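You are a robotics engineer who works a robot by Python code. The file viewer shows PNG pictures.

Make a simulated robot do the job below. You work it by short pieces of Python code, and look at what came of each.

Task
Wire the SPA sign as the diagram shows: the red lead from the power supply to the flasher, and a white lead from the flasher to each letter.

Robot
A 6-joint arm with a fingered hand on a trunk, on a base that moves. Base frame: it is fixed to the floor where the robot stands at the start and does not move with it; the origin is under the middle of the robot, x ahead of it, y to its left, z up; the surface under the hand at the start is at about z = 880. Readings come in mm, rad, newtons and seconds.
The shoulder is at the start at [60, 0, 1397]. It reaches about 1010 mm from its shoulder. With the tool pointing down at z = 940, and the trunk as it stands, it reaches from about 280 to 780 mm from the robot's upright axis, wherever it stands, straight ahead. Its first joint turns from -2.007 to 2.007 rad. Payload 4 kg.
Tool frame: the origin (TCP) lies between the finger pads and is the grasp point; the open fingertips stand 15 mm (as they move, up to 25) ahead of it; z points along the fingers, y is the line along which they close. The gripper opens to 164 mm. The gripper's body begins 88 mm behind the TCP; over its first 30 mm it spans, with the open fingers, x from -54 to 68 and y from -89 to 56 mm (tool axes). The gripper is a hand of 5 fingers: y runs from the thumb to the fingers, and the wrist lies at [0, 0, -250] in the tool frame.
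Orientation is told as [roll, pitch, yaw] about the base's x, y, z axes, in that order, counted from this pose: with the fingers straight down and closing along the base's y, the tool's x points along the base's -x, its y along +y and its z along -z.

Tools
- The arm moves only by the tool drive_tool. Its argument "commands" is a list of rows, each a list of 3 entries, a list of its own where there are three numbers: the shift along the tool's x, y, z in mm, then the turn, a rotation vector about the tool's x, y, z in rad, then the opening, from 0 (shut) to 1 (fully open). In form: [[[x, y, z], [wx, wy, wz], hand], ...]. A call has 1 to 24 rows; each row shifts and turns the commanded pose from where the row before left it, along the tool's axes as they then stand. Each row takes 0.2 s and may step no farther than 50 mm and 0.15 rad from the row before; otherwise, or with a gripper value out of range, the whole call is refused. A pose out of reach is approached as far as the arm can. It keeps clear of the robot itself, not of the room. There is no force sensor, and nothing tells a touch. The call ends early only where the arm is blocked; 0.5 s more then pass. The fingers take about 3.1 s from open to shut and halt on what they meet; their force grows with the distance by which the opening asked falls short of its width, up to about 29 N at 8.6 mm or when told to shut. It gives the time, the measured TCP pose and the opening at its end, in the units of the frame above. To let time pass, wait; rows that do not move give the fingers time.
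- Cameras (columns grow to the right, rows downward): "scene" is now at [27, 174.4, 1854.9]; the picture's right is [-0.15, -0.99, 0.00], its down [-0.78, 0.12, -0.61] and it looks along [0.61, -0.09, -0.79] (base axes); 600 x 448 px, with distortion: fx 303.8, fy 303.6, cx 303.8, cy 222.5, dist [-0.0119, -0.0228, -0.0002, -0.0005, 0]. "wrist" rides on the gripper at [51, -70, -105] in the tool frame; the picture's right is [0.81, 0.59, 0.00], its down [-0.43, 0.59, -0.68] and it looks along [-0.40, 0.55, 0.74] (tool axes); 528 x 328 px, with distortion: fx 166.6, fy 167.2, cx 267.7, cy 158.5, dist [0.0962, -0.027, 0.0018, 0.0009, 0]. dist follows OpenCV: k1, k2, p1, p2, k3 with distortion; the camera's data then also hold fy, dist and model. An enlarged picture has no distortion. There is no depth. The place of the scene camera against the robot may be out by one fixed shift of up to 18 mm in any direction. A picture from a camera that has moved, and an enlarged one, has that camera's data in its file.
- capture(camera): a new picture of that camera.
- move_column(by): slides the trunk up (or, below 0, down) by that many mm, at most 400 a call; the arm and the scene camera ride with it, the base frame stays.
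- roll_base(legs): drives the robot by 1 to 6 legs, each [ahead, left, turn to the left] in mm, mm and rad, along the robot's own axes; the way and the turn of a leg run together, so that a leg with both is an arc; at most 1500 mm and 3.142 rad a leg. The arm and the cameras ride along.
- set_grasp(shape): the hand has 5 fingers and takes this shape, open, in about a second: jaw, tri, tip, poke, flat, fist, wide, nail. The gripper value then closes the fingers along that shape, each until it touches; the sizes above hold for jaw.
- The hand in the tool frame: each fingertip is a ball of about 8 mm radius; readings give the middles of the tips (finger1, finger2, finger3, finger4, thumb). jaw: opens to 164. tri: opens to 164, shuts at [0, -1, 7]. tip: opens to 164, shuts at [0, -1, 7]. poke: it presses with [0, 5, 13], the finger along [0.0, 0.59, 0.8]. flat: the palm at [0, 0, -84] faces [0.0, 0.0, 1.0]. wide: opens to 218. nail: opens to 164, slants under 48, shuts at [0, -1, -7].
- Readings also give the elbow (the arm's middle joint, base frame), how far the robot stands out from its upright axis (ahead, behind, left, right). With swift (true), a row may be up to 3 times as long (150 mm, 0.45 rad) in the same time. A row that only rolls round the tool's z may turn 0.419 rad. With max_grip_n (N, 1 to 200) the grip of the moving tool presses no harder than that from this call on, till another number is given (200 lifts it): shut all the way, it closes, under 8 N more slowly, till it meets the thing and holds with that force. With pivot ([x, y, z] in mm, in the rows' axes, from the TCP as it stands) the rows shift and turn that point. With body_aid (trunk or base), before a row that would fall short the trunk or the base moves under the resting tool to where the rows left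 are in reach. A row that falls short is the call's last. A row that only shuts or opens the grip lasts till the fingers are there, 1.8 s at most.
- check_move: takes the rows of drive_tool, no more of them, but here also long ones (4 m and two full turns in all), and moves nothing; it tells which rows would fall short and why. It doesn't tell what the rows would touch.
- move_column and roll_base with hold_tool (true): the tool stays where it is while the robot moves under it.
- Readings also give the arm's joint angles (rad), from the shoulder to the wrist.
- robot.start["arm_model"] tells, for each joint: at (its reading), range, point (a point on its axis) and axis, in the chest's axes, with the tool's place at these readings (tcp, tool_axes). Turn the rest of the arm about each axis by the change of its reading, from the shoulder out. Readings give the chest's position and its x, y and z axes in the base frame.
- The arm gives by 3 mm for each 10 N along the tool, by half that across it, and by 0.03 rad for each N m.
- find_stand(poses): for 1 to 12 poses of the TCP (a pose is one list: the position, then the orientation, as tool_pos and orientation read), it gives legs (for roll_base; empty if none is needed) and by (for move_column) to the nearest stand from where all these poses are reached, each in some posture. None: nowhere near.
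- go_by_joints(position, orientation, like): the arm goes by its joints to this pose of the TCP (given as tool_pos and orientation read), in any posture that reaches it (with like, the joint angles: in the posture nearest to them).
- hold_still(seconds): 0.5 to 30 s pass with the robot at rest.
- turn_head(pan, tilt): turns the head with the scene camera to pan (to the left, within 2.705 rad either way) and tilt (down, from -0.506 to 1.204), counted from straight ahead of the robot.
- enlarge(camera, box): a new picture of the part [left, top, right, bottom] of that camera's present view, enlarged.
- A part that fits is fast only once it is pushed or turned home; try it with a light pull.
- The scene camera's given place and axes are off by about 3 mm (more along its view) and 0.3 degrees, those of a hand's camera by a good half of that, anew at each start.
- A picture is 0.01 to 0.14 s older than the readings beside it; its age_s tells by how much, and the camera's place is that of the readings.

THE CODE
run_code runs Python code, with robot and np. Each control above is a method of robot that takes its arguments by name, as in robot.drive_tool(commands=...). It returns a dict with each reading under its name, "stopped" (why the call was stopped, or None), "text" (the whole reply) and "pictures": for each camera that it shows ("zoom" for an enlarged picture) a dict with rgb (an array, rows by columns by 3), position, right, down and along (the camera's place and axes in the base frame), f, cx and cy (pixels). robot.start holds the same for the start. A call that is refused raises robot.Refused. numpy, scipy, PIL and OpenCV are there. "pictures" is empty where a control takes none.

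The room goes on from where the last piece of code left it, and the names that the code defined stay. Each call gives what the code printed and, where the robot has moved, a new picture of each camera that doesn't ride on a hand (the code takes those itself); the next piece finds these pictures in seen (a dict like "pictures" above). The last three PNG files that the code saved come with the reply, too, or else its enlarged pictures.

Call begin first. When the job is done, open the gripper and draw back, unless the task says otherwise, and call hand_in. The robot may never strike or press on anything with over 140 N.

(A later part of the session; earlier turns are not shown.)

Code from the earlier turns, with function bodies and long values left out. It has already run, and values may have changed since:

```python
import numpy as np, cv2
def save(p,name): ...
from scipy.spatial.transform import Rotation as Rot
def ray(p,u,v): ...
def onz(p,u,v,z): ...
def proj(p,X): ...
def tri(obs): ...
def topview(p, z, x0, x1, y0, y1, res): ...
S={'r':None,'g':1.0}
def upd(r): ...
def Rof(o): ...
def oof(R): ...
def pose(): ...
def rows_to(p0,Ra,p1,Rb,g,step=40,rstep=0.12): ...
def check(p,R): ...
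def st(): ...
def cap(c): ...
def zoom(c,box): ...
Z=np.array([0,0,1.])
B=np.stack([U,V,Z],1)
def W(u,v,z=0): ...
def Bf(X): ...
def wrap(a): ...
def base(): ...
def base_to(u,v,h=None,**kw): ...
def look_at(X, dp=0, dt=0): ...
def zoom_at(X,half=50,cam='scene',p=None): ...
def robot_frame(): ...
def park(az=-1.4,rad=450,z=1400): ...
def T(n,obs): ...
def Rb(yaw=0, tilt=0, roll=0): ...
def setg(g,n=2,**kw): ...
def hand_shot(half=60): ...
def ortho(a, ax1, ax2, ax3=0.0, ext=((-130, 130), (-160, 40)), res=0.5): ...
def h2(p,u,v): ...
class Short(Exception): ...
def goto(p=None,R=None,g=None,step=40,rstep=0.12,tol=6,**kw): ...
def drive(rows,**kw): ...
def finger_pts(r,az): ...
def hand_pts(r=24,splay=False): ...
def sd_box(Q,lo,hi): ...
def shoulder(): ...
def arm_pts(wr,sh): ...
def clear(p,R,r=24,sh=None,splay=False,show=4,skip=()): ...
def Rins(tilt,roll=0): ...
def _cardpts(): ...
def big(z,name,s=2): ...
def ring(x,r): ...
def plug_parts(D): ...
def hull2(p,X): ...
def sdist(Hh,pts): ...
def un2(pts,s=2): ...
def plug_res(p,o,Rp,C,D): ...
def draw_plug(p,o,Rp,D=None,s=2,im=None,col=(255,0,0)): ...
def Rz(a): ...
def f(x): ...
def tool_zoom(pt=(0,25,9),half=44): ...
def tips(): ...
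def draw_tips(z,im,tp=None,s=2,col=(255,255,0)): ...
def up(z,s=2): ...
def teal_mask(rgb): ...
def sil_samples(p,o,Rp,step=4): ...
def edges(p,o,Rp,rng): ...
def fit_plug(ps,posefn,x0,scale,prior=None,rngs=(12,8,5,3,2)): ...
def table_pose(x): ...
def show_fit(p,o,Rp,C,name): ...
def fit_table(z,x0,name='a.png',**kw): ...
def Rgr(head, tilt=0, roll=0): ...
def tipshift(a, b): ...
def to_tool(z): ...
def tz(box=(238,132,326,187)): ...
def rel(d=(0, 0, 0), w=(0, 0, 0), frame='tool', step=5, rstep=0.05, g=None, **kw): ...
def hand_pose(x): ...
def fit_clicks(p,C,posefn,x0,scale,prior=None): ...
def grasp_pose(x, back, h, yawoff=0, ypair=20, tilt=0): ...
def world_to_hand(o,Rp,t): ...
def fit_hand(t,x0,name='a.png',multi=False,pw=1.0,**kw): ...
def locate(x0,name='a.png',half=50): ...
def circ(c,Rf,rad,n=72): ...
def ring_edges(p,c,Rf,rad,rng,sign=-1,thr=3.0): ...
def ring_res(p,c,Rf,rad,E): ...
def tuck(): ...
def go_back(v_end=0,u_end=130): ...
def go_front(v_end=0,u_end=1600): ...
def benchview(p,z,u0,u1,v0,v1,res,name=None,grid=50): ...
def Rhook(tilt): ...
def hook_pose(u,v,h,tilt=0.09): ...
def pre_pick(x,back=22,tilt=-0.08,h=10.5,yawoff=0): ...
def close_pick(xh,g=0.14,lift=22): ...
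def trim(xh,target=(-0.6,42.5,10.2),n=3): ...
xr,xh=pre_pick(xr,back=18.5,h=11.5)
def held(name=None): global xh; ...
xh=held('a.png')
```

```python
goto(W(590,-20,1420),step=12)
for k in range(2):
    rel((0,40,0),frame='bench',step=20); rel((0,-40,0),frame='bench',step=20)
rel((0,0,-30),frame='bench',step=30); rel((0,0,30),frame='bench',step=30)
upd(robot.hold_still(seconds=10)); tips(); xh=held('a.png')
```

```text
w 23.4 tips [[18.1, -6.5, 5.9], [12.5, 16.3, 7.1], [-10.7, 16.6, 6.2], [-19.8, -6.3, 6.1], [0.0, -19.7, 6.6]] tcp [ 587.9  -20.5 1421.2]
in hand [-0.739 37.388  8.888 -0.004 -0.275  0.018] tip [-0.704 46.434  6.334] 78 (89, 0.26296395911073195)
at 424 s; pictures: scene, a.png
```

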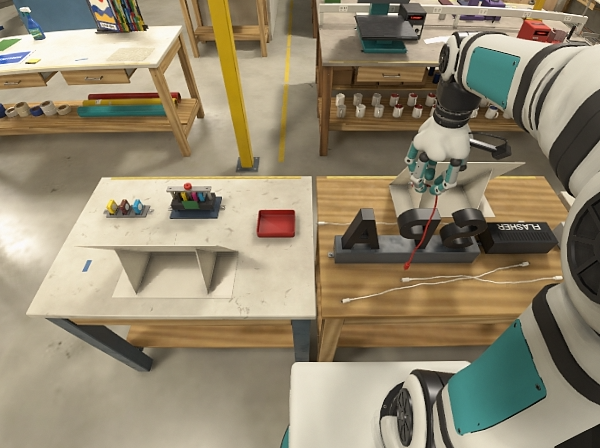

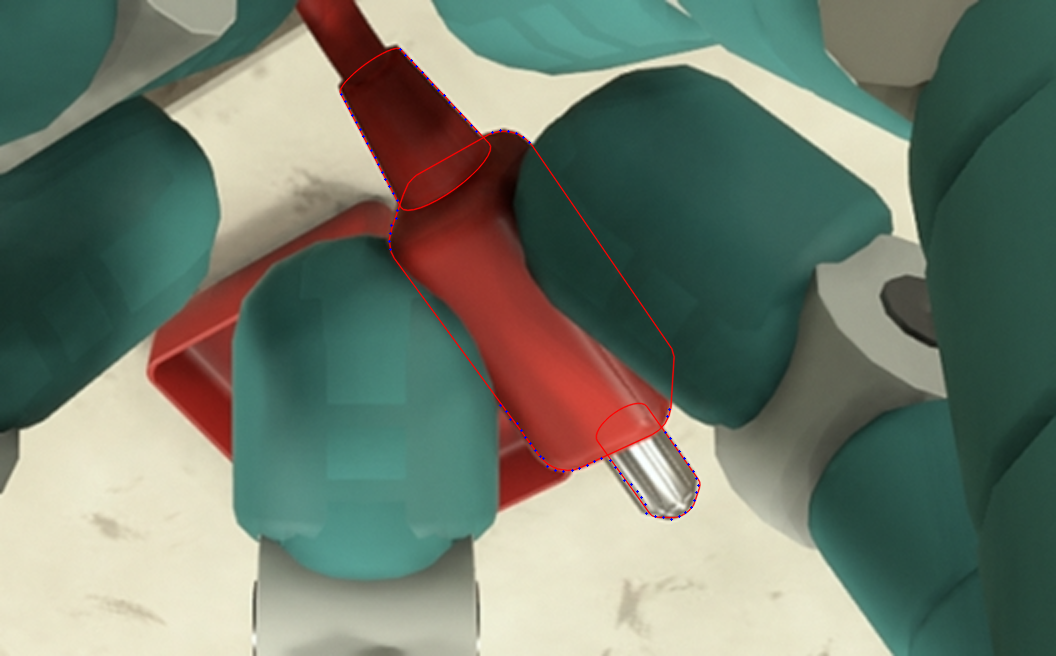

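```python
s1=seen['scene']
print('tray',[Bf(onz(s1,u,v,915)).round() for u,v in [(259,210),(295,210),(257,234),(295,234)]])
print('edge',Bf(onz(s1,350,316,880)), 'base',base(),shoulder())
def Rout(head,out): return B@Rot.from_euler('y',-out).as_matrix()@B.T@Rgr(head)
def reach(p,R,sh):
    wr=np.array(p)+(B.T@R)@np.array([0,0,-250.]); ap=arm_pts(wr,np.array(sh,float))
    if ap is None: return 'far',round(np.linalg.norm(wr-sh))
    d=wr-sh; e=np.array([d[0],d[1],0])/np.hypot(d[0],d[1]); fa=e*np.cos(ap[1])-Z*np.sin(ap[1])
    return round(np.linalg.norm(d)),'j6',round(float(np.arccos(fa@(B.T@R)[:,2])),2)
sh=np.array([240,130,1397.])
for p,o in [((750,230,1380),0.1),((985,280,1330),0.4),((985,280,1270),0.35),((980,150,1050),0.2),((965,-60,915),0.1),((965,-60,900),0.0),((950,-60,900),0.0)]:
    print(p,reach(p,Rout(-np.pi/2,o),sh),reach(p,Rout(-np.pi/2,o),sh-[0,0,80]),clear(p,Rout(-np.pi/2,o),22,sh-[0,0,80],skip=('table',),show=2))
```

```text
tray [array([939., 418., 915.]), array([939., 270., 915.]), array([818., 415., 915.]), array([817., 269., 915.])]
edge [506.886  83.521 880.   ] base [98.345 53.168 -0.003] [ 159.498   51.794 1397.353]
(750, 230, 1380) (547, 'j6', 1.11) (585, 'j6', 1.3) [('letters', 'f3', 263.2), ('sign', 'f3', 419.8)]
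(985, 280, 1330) (685, 'j6', 0.91) (708, 'j6', 1.09) [('letters', 'f3', 301.1), ('sign', 'f3', 424.5)]
(985, 280, 1270) (685, 'j6', 0.87) (702, 'j6', 1.04) [('letters', 'f3', 262.0), ('sign', 'f3', 374.5)]
(980, 150, 1050) (698, 'j6', 0.75) (691, 'j6', 0.84) [('letters', 'palm', 132.8), ('sign', 'f4', 180.3)]
(965, -60, 915) ('far', 762) (741, 'j6', 0.96) [('card', 'wrist', 37.8), ('foot', 'f3', 54.1)]
(965, -60, 900) ('far', 789) ('far', 768) [('reach', '', -1)]
(950, -60, 900) ('far', 775) (754, 'j6', 1.12) [('card', 'wrist', 32.7), ('foot', 'f2', 47.7)]
at 424 s; pictures: none, as the robot has not moved
```

```python
goto(W(600,200,1400),Rgr(0.2,-0.08),step=20,rstep=0.1)
base_to(175,90,0)
goto(W(800,250,1370),Rout(-np.pi/2,0.2),step=18,rstep=0.1)
goto(W(995,260,1310),Rout(-np.pi/2,0.33),step=15); st()
xh=held('a.png')
big(zoom_at(W(990,230,1050),130),'b.png')
```

```text
base [171.313  86.723  -0.001]
{'clock': 440.2, 'tool_pos': [873.9, 540.4, 1310.0], 'orientation': [0.003, 0.333, -2.842], 'gripper_width': 23.6, 'joint angles': [-0.248, 0.855, 0.0, 0.937, -0.093, 1.026, 1.85], 'robot x, y, heading': [138.3, 133.3, 0.297], 'trunk travel left (down, up)': [-926.0, 64.0], 'stands out': [867.0, 343.0, 308.0, 308.0]}
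in hand [-1.44  38.272  8.726  0.024 -0.286  0.286] tip [-1.658 47.289  6.077] 74 (86, 0.21853469734466058)
at 442 s; pictures: scene, a.png, b.png
```

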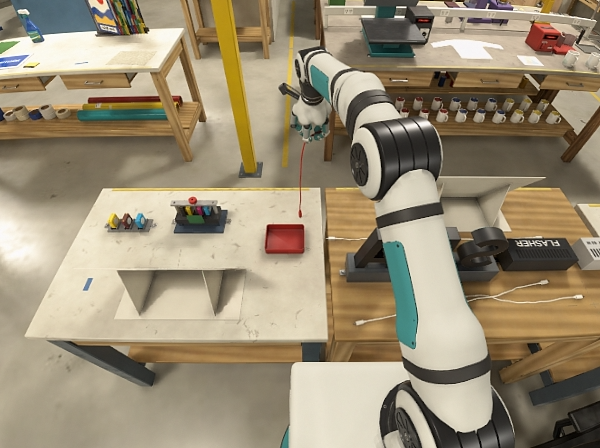

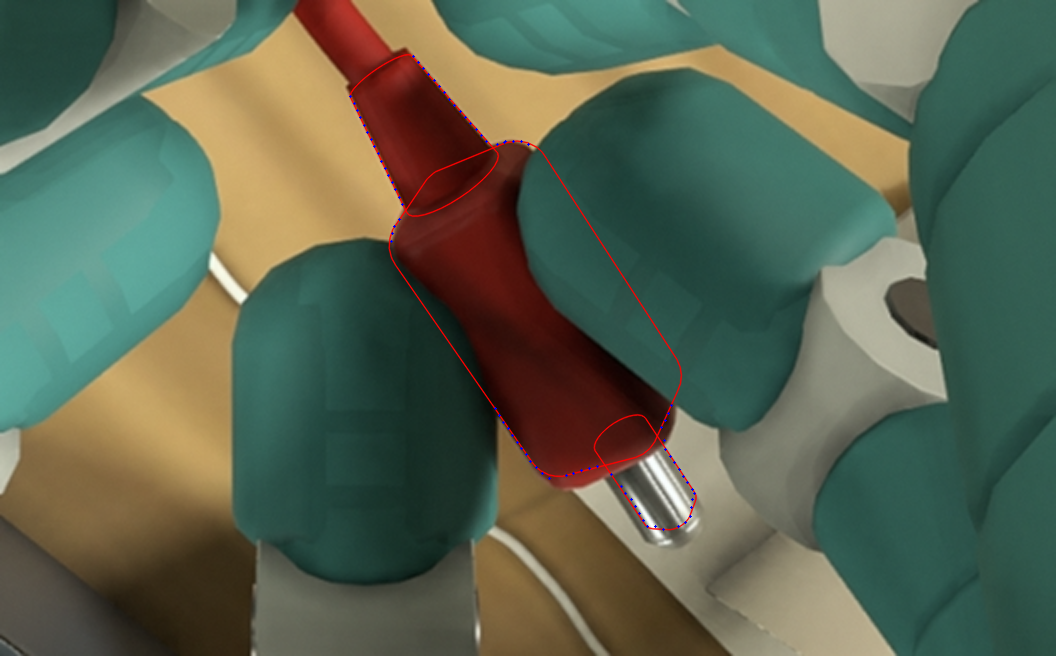

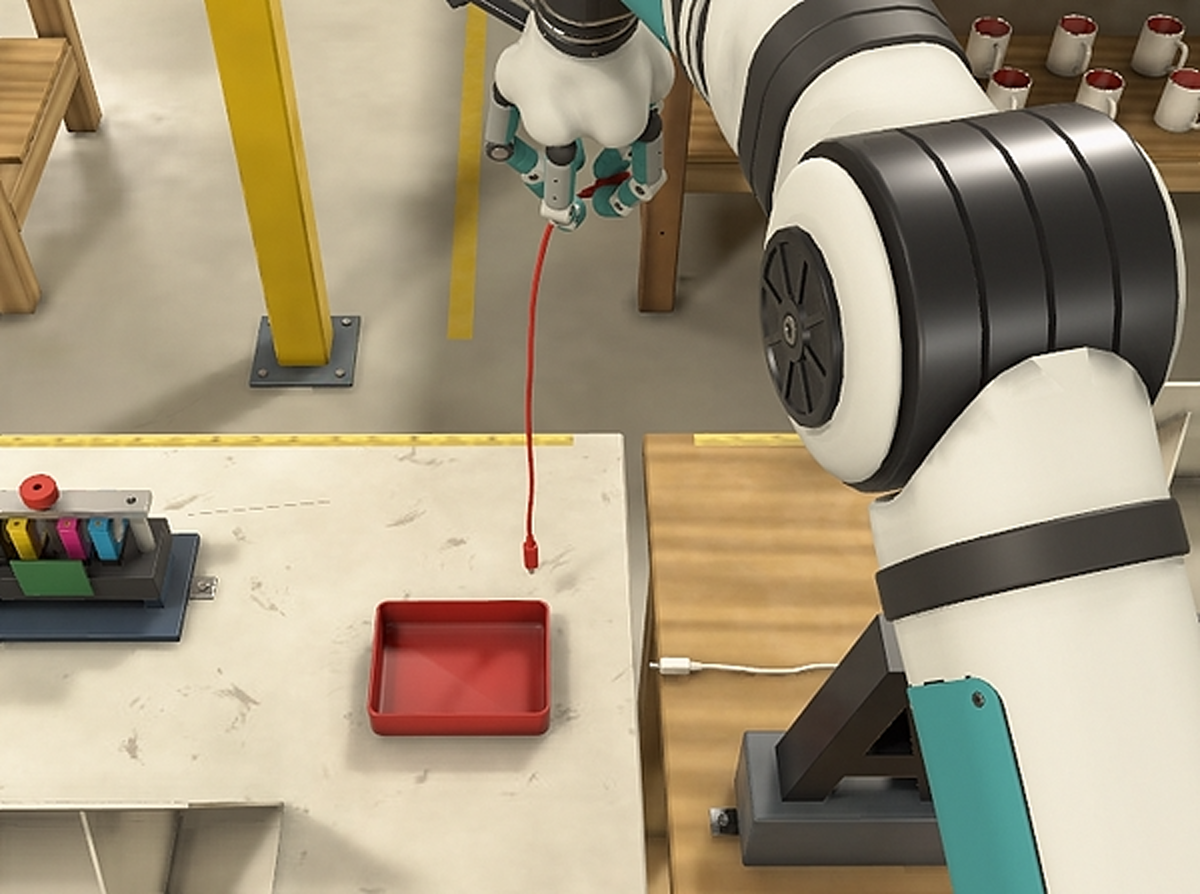

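```python
upd(robot.move_column(by=-45)); print(Bf(pose()[0]))
goto(W(995,225,1225),Rout(-np.pi/2,0.3),step=12)
upd(robot.move_column(by=-40)); print(Bf(pose()[0]))
goto(W(990,120,1100),Rout(-np.pi/2,0.25),step=14)
goto(W(975,10,985),Rout(-np.pi/2,0.15),step=14); st()
print(clear([962,-45,903],Rout(-np.pi/2,0.1),30,shoulder()),reach([962,-45,903],Rout(-np.pi/2,0.1),shoulder()))
big(zoom_at(W(990,130,900),100),'a.png'); save(cap('wrist'),'b.png')
```

```text
[ 995.226  259.741 1264.8  ]
[ 994.442  224.832 1186.7  ]
{'clock': 453.8, 'tool_pos': [928.9, 295.9, 985.1], 'orientation': [0.001, 0.148, -2.843], 'gripper_width': 24.1, 'joint angles': [0.112, 1.168, 0.0, 0.965, 0.023, 0.86, 1.443], 'robot x, y, heading': [138.3, 133.3, 0.297], 'trunk travel left (down, up)': [-841.0, 149.0], 'stands out': [855.0, 343.0, 308.0, 308.0]}
[('table', 'f4', 4.7), ('card', 'wrist', 50.8), ('foot', 'f3', 55.9), ('letters', 'fore', 62.1)] (730, 'j6', 0.89)
at 454 s; pictures: scene, a.png, b.png
```

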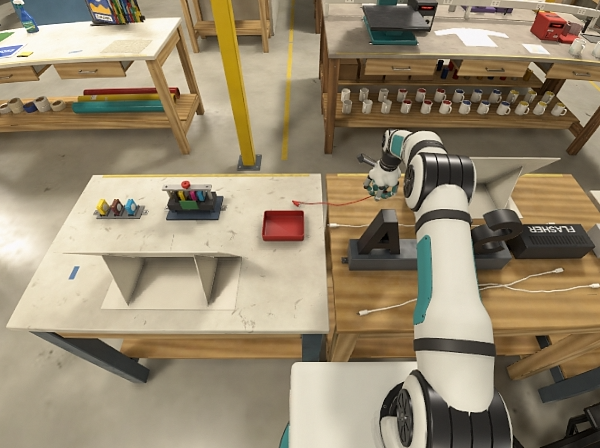

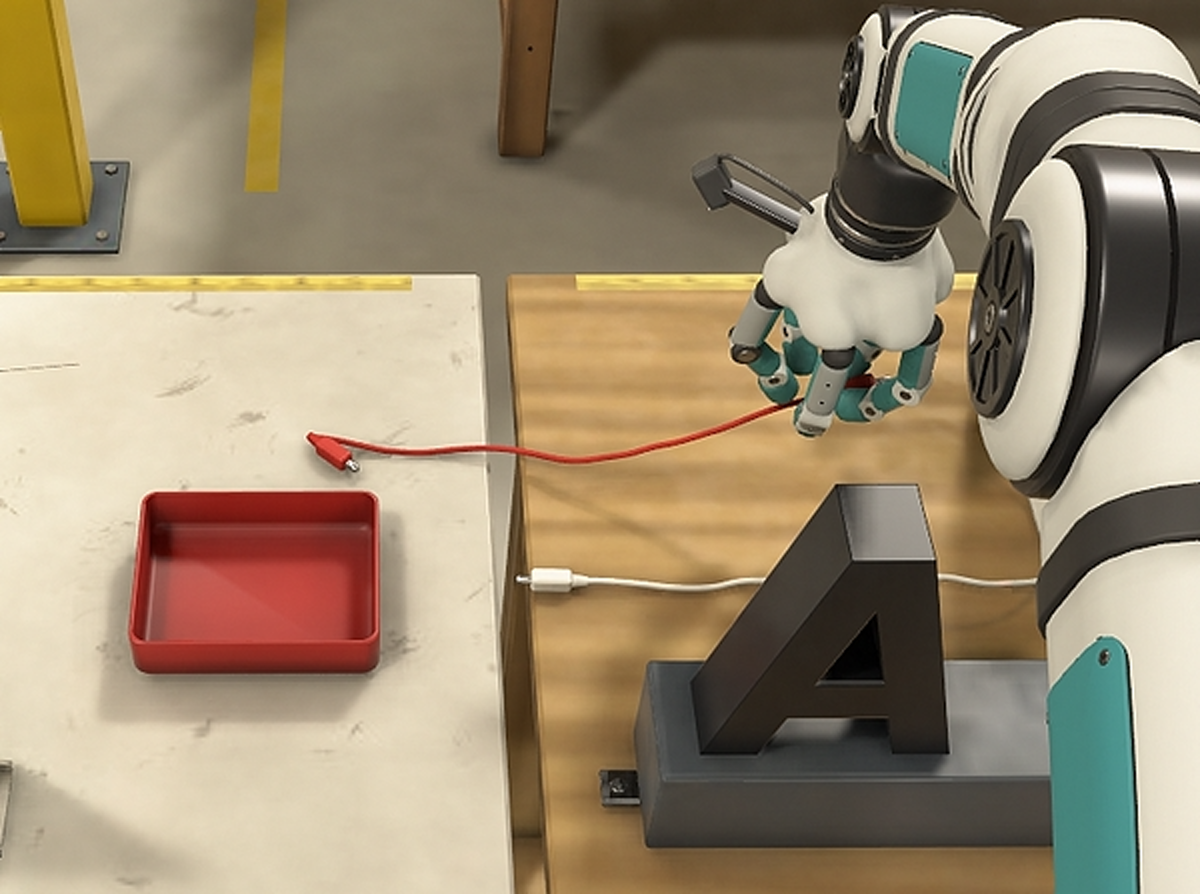

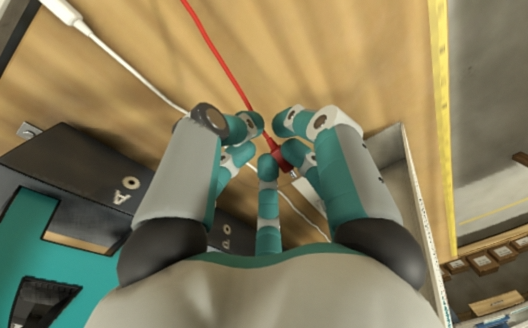

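```python
goto(W(990,90,1150),Rout(-np.pi/2,0.25),step=16)
goto(W(1005,270,1290),Rout(-np.pi/2,0.35),step=16); st()
xh=held('a.png')
big(zoom_at(W(1000,290,950),60),'b.png')
```

```text
{'clock': 460.3, 'tool_pos': [882.0, 556.0, 1288.9], 'orientation': [0.004, 0.344, -2.845], 'gripper_width': 23.6, 'joint angles': [-0.262, 0.901, 0.0, 0.707, -0.096, 1.201, 1.854], 'robot x, y, heading': [138.3, 133.3, 0.297], 'trunk travel left (down, up)': [-841.0, 149.0], 'stands out': [878.0, 343.0, 308.0, 308.0]}
in hand [-1.794 38.822  9.01   0.012 -0.319  0.052] tip [-1.898 47.747  6.061] 79 (87, 0.21086023831588507)
at 462 s; pictures: scene, a.png, b.png
```

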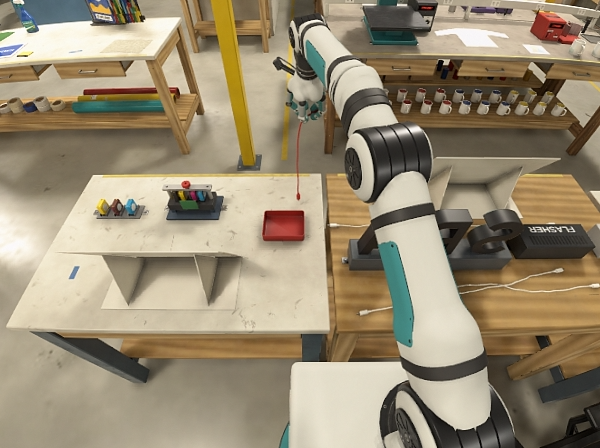

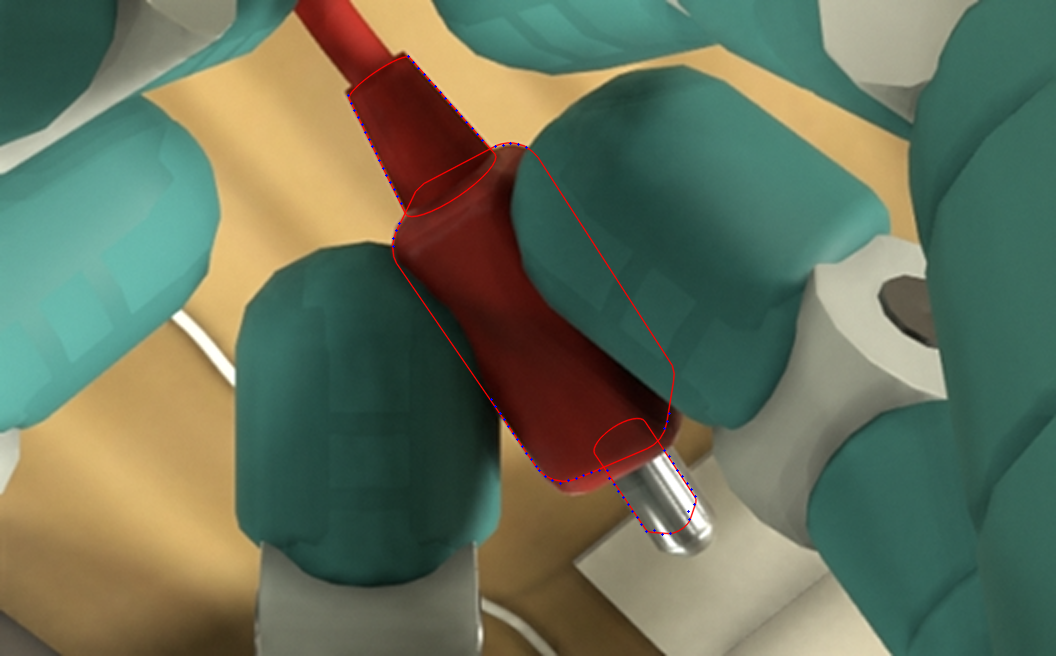

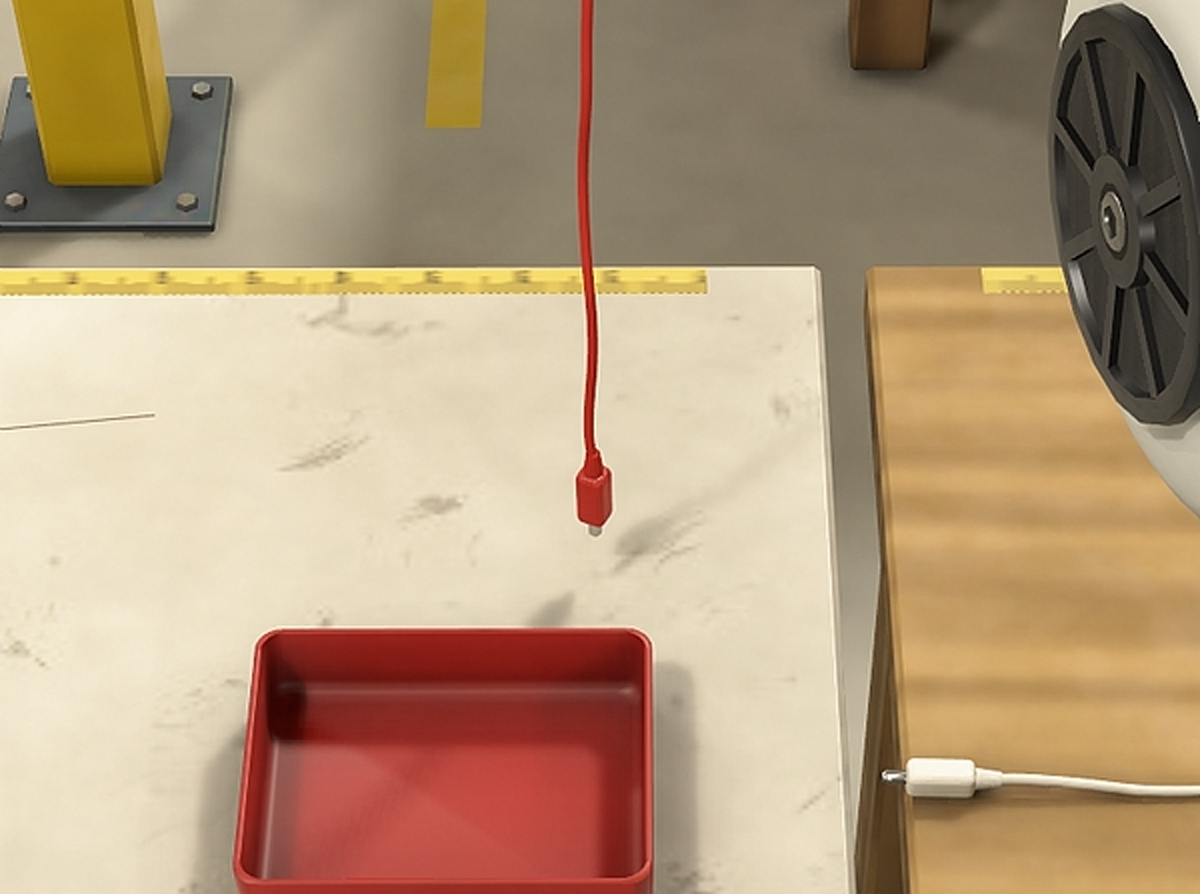

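```python
goto(W(1005,320,1289),Rout(-np.pi/2,0.37),step=12)
goto(W(1003,220,1255),Rout(-np.pi/2,0.33),step=10)
goto(W(1000,130,1205),Rout(-np.pi/2,0.3),step=12)
big(zoom_at(W(1000,290,900),60),'a.png')
goto(W(990,40,1100),Rout(-np.pi/2,0.22),step=14)
goto(W(978,-25,985),Rout(-np.pi/2,0.15),step=14); st()
big(zoom_at(W(990,130,900),100),'b.png')
```

```text
{'clock': 473.8, 'tool_pos': [944.0, 261.6, 984.6], 'orientation': [0.0, 0.154, -2.842], 'gripper_width': 23.7, 'joint angles': [0.161, 1.196, 0.0, 0.909, 0.033, 0.88, 1.389], 'robot x, y, heading': [138.3, 133.3, 0.297], 'trunk travel left (down, up)': [-841.0, 149.0], 'stands out': [859.0, 343.0, 308.0, 308.0]}
at 474 s; pictures: scene, a.png, b.png
```

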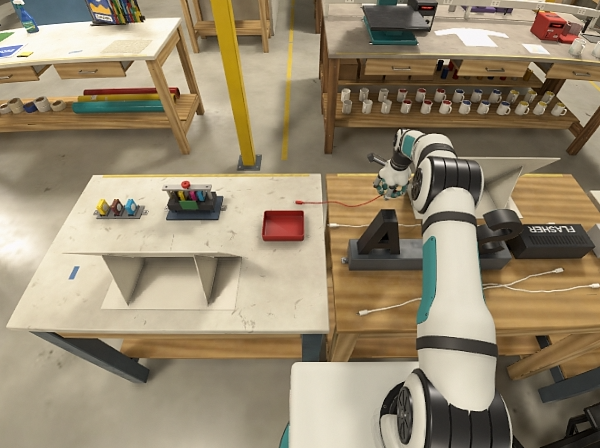

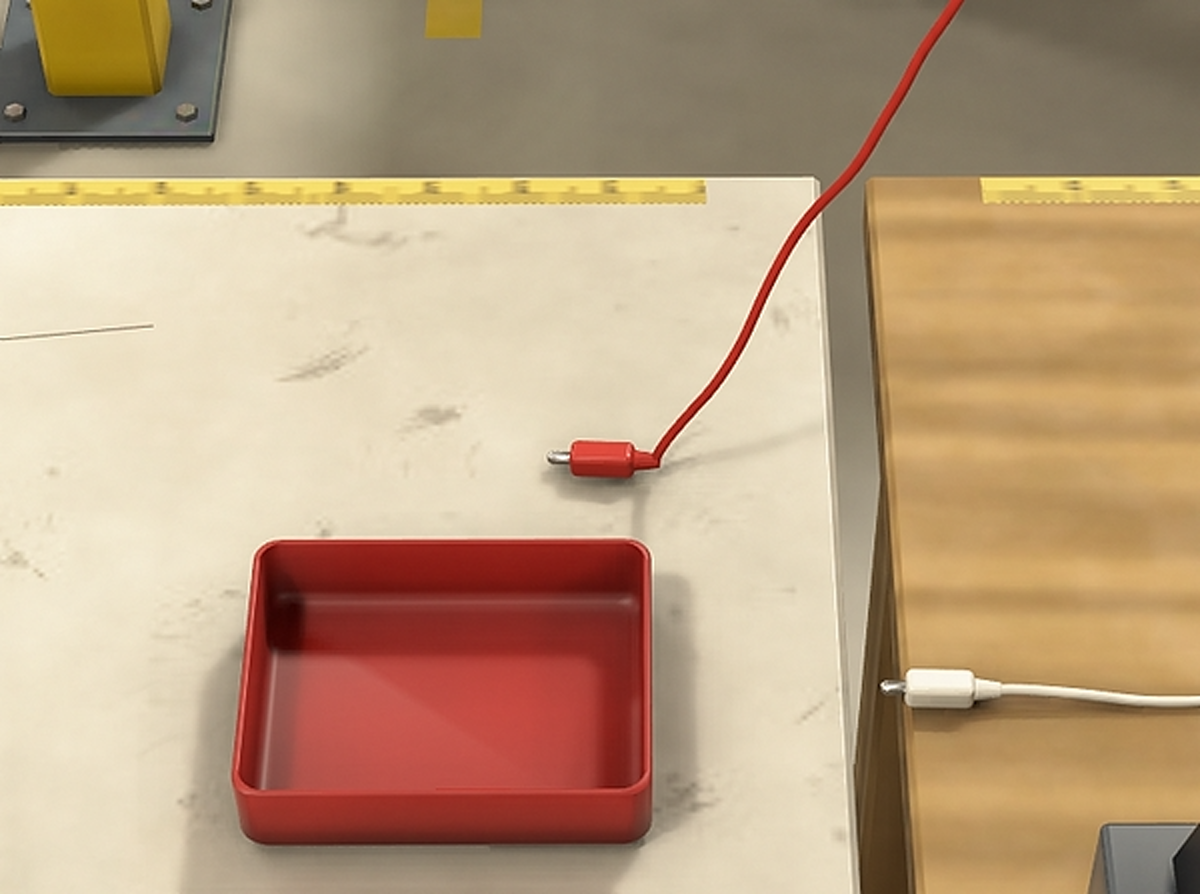

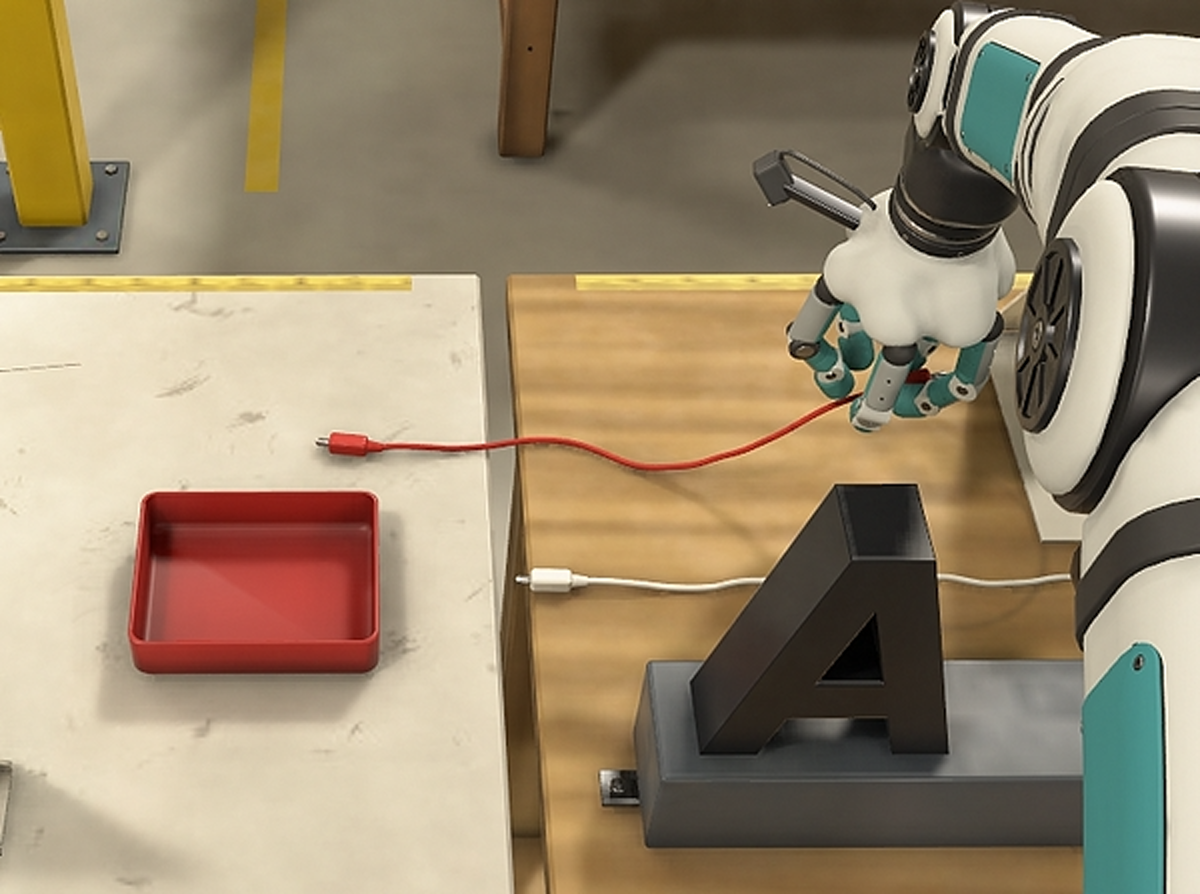

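```python
R=B@Rot.from_euler('y',-0.1).as_matrix()@B.T@Rgr(-np.pi/2,-0.1)
print(clear([964,-42,902],R,30,shoulder()),reach([964,-42,902],R,shoulder()))
goto(W(966,-42,925),R,step=10); goto(W(964,-42,902),R,step=6); tips()
setg(0.3,1); rel((0,0,28),frame='bench',step=9)
xr=locate([965,-82,-np.pi/2])
goto(W(930,20,1080),Rout(-np.pi/2,0.1),step=25); goto(W(900,80,1260),Rout(-np.pi/2,0.1)); goto(W(680,90,1300),Rgr(-0.5)); st()
big(zoom_at(W(990,130,900),100),'b.png')
```

```text
[('table', 'f3', 2.4), ('card', 'wrist', 29.3), ('foot', 'f3', 55.9), ('letters', 'fore', 57.0)] (737, 'j6', 0.95)
w 23.7 tips [[18.1, -6.5, 5.9], [11.1, 16.0, 6.6], [-11.9, 15.6, 5.4], [-19.8, -6.3, 6.1], [0.0, -19.7, 6.6]] tcp [963.6 -40.8 901.3]
plug [963.74  -87.462  -1.686] 0.84 (95, 0.2481507296226321)
{'clock': 487.1, 'tool_pos': [623.1, 284.9, 1299.8], 'orientation': [-0.003, 0.004, -1.775], 'gripper_width': 49.2, 'joint angles': [-0.002, 0.038, 0.0, 1.908, 0.005, 1.194, 0.497], 'robot x, y, heading': [138.3, 133.3, 0.297], 'trunk travel left (down, up)': [-841.0, 149.0], 'stands out': [578.0, 343.0, 308.0, 308.0]}
at 487 s; pictures: scene, a.png, b.png
```

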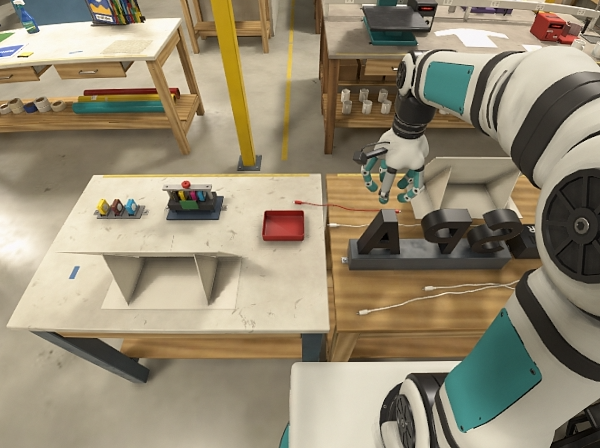

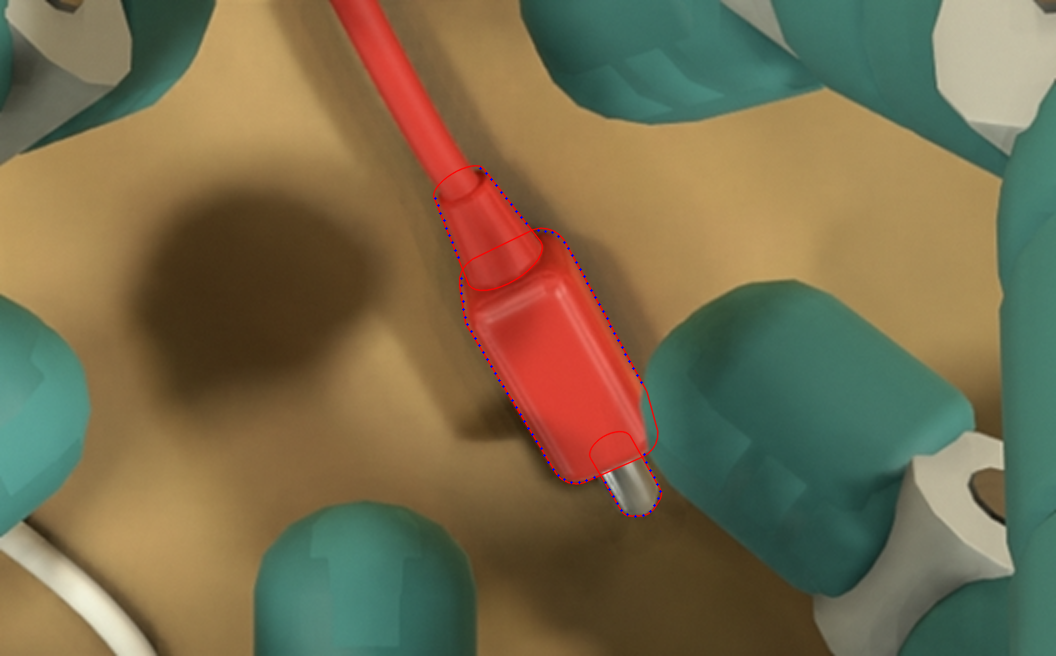

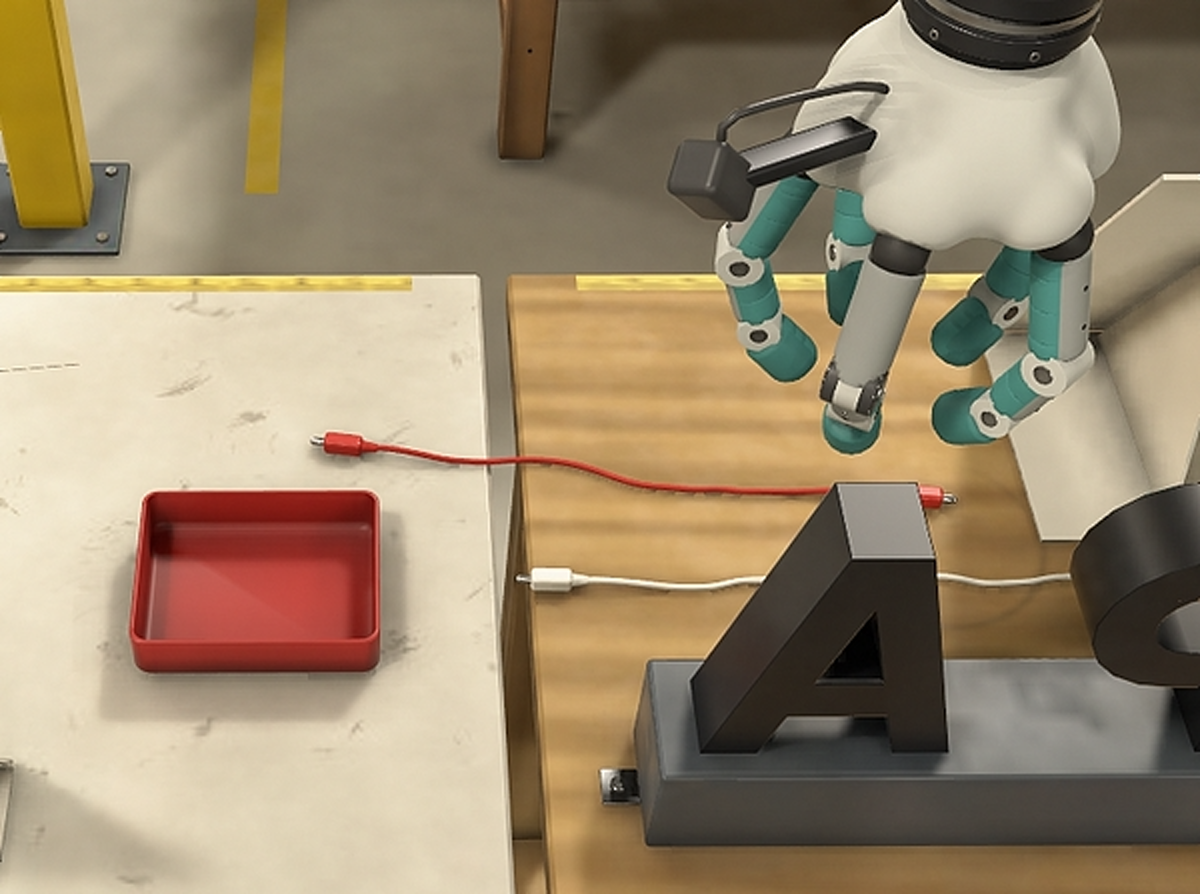

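```python
upd(robot.move_column(by=85)); tuck(); go_front(-60,1560)
upd(robot.turn_head(pan=0.25,tilt=0.95)); st()
```

```text
base [25.316 98.09  -0.007]
base [ -64.103 1886.257    0.009]
base [1658.198 1881.462   -0.001]
base [1650.295 1879.915    1.566]
base [1651.572 1884.753   -3.126]
base [1683.407 1191.763    3.132]
base [1693.775   -5.029   -3.137]
base [1561.685  -61.119    3.138]
{'clock': 538.5, 'tool_pos': [1082.7, 271.5, 1400.0], 'orientation': [0.004, 0.003, 1.865], 'gripper_width': 49.2, 'joint angles': [0.007, -0.133, 0.0, 2.054, 0.002, 1.216, -0.005], 'robot x, y, heading': [1510.8, 400.2, -2.847], 'trunk travel left (down, up)': [-926.0, 64.0], 'stands out': [512.0, 332.0, 319.0, 308.0]}
at 538 s; pictures: scene
```

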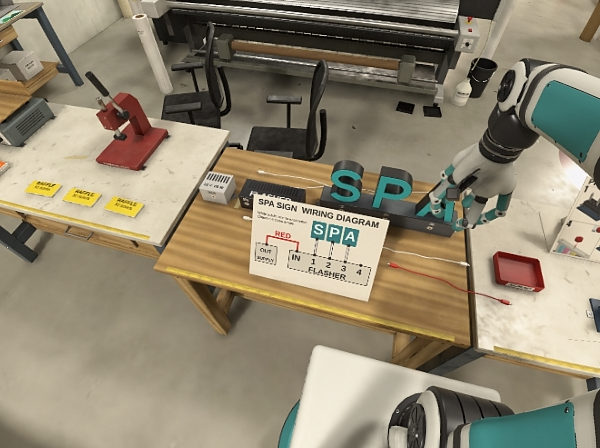

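```python
base_to(1560,30,np.pi)
goto(W(990,-10,1250),Rgr(xr[2],-0.1)); goto(W(968,-35,1000),Rgr(xr[2],-0.1),step=30)
xr,xh=pre_pick(xr,back=19,tilt=-0.1,h=11)
xh=trim(xh,(-0.6,40.5,10.8))
def close_pick(xh,g=0.14,lift=22,F=200):
    setg(g,1,max_grip_n=F); tips(); t=tz(); xh=fit_hand(t,xh+[0,-2,0,0,0,0],'b.png',multi=True,pw=0.3)
    rel((0,0,lift),frame='bench',step=8); tips(); t=tz(); xh=fit_hand(t,xh,'c.png',multi=True,pw=0.3); S['ref']=t
    return xh
xh=close_pick(xh,g=0.12,F=8)
```

```text
base [1556.619   29.671   -3.139]
clear [('card', 'wrist', 16.2), ('sign', 'f4', 120.0), ('letters', 'f4', 127.4), ('flasher', 'f3', 350.4)]
plug [963.955 -87.659  -1.69 ] 0.75 (89, 0.25532858945719034)
in hand [-0.709 43.32  25.764 -0.003 -0.126  0.047] tip [-0.683 52.645 24.581] 108 (110, 0.05189236445985803)
rel [ 0.236 41.335 23.395  0.006 -0.102  0.   ] (110, 0.2330542862617181)
w 44.2 tips [[28.6, -9.4, 6.0], [17.9, 23.8, 6.6], [-17.9, 23.7, 6.9], [-27.6, -8.8, 5.7], [-0.4, -30.4, 6.7]] tcp [968.3 -49.6 900.5]
in hand [-0.973 42.034 11.527 -0.007 -0.112  0.049] tip [-0.904 51.375 10.474] 133 (137, 0.09011169996698287)
in hand [ 0.098 39.792 10.934 -0.008 -0.115  0.067] tip [ 0.176 49.13   9.857] 125 (131, 0.05078126718782791)
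in hand [-0.678 40.422 10.726 -0.008 -0.113  0.06 ] tip [-0.602 49.762  9.668] 135 (139, 0.07194107392812302)
w 44.2 tips [[28.6, -9.4, 6.0], [17.9, 23.8, 6.6], [-17.9, 23.7, 6.9], [-27.6, -8.8, 5.7], [-0.4, -30.4, 6.7]] tcp [969.2 -50.1 897.4]
w 21.3 tips [[10.6, -3.0, 1.9], [11.8, 9.4, 3.8], [-11.1, 10.4, 3.8], [-9.8, -3.2, 1.6], [0.8, -12.3, 4.1]] tcp [969.1 -50.1 897.5]
in hand [ 0.217 34.516  5.281 -0.031 -0.231  0.031] tip [ 0.497 43.662  3.126] 63 (68, 0.12667284192525555)
w 19.1 tips [[17.1, -4.7, 7.0], [12.7, 14.6, 6.6], [-12.3, 15.0, 6.9], [-16.4, -5.6, 6.4], [-0.6, -17.6, 6.1]] tcp [968.8 -52.  920.3]
in hand [-0.153 39.668 10.713 -0.03  -0.147  0.029] tip [ 0.128 48.962  9.332] 77 (80, 0.04225936723162021)
at 554 s; pictures: scene, a.png, b.png, c.png
```

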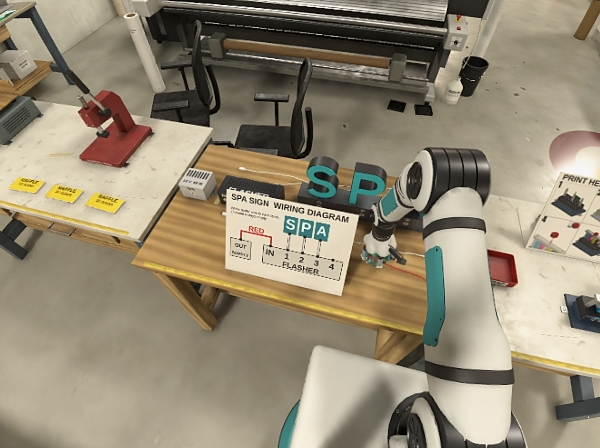

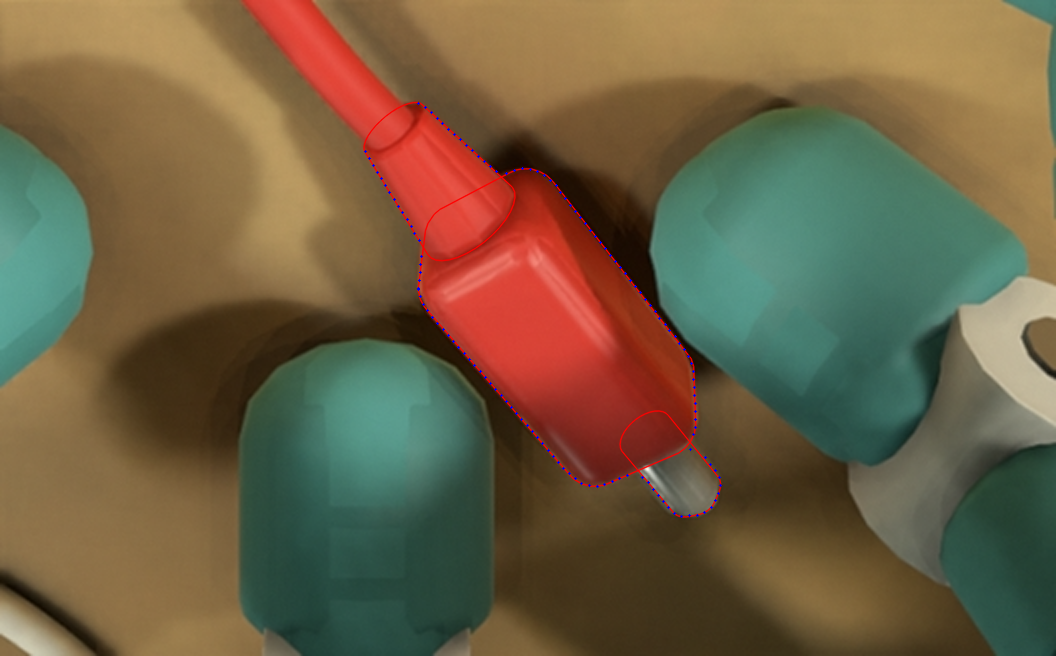

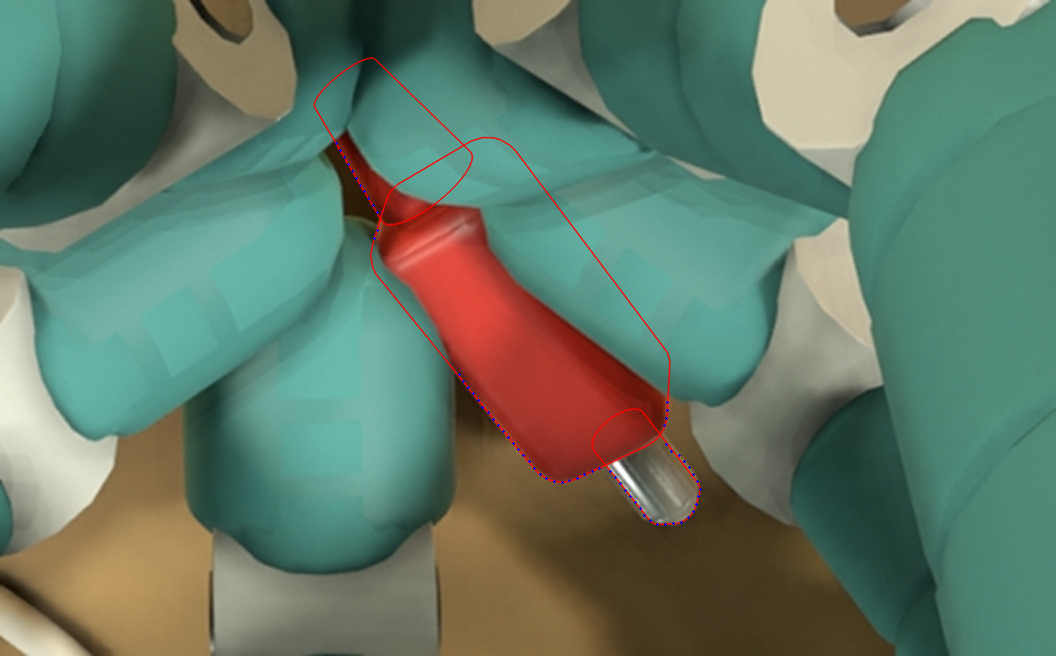

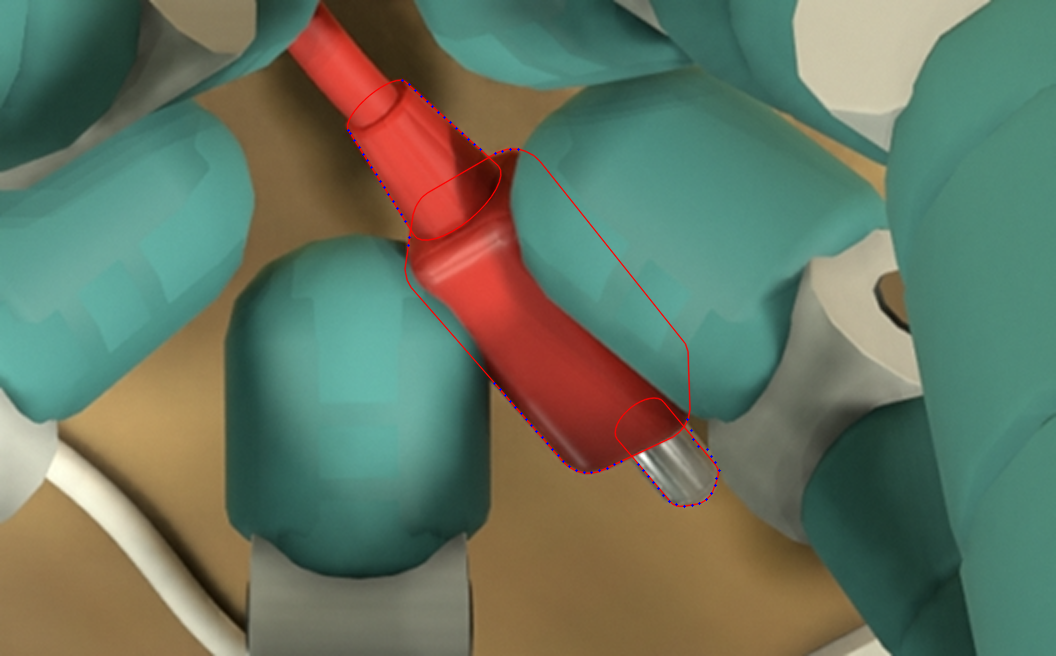

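```python
Rm=Rgr(-np.pi/2,-0.1)
goto(W(978,0,1040),Rm,step=18); goto(W(990,130,1195),step=20); goto(W(1000,250,1320),step=20); held()
goto(W(900,60,1350),step=18); held()
base_to(1560,-640,np.pi); st(); print(Bf(pose()[0]))
xh=held('a.png')
upd(robot.turn_head(pan=0.3,tilt=0.95))
big(zoom_at(W(950,-680,1000),130),'b.png')
```

```text
in hand [-0.468 39.777 10.48  -0.029 -0.178 -0.046] tip [-0.199 49.025  8.818] 75 (79, 0.05398800877470621)
in hand [-0.334 38.708  9.242 -0.011 -0.157 -0.147] tip [-0.231 47.991  7.769] 40 (44, 0.12673335557218302)
base [1561.578 -641.152    3.138]
{'clock': 572.5, 'tool_pos': [1041.6, -322.3, 1349.2], 'orientation': [-0.105, 0.001, -2.841], 'gripper_width': 19.3, 'joint angles': [0.009, 0.494, 0.0, 1.398, -0.108, 1.251, -1.546], 'robot x, y, heading': [1681.0, -154.4, -2.847], 'trunk travel left (down, up)': [-926.0, 64.0], 'stands out': [721.0, 335.0, 308.0, 308.0]}
[ 901.062 -613.918 1349.2  ]
in hand [-0.547 39.505  9.809 -0.029 -0.193 -0.037] tip [-0.282 48.726  8.005] 70 (79, 0.1846317550818123)
at 574 s; pictures: scene, a.png, b.png
```

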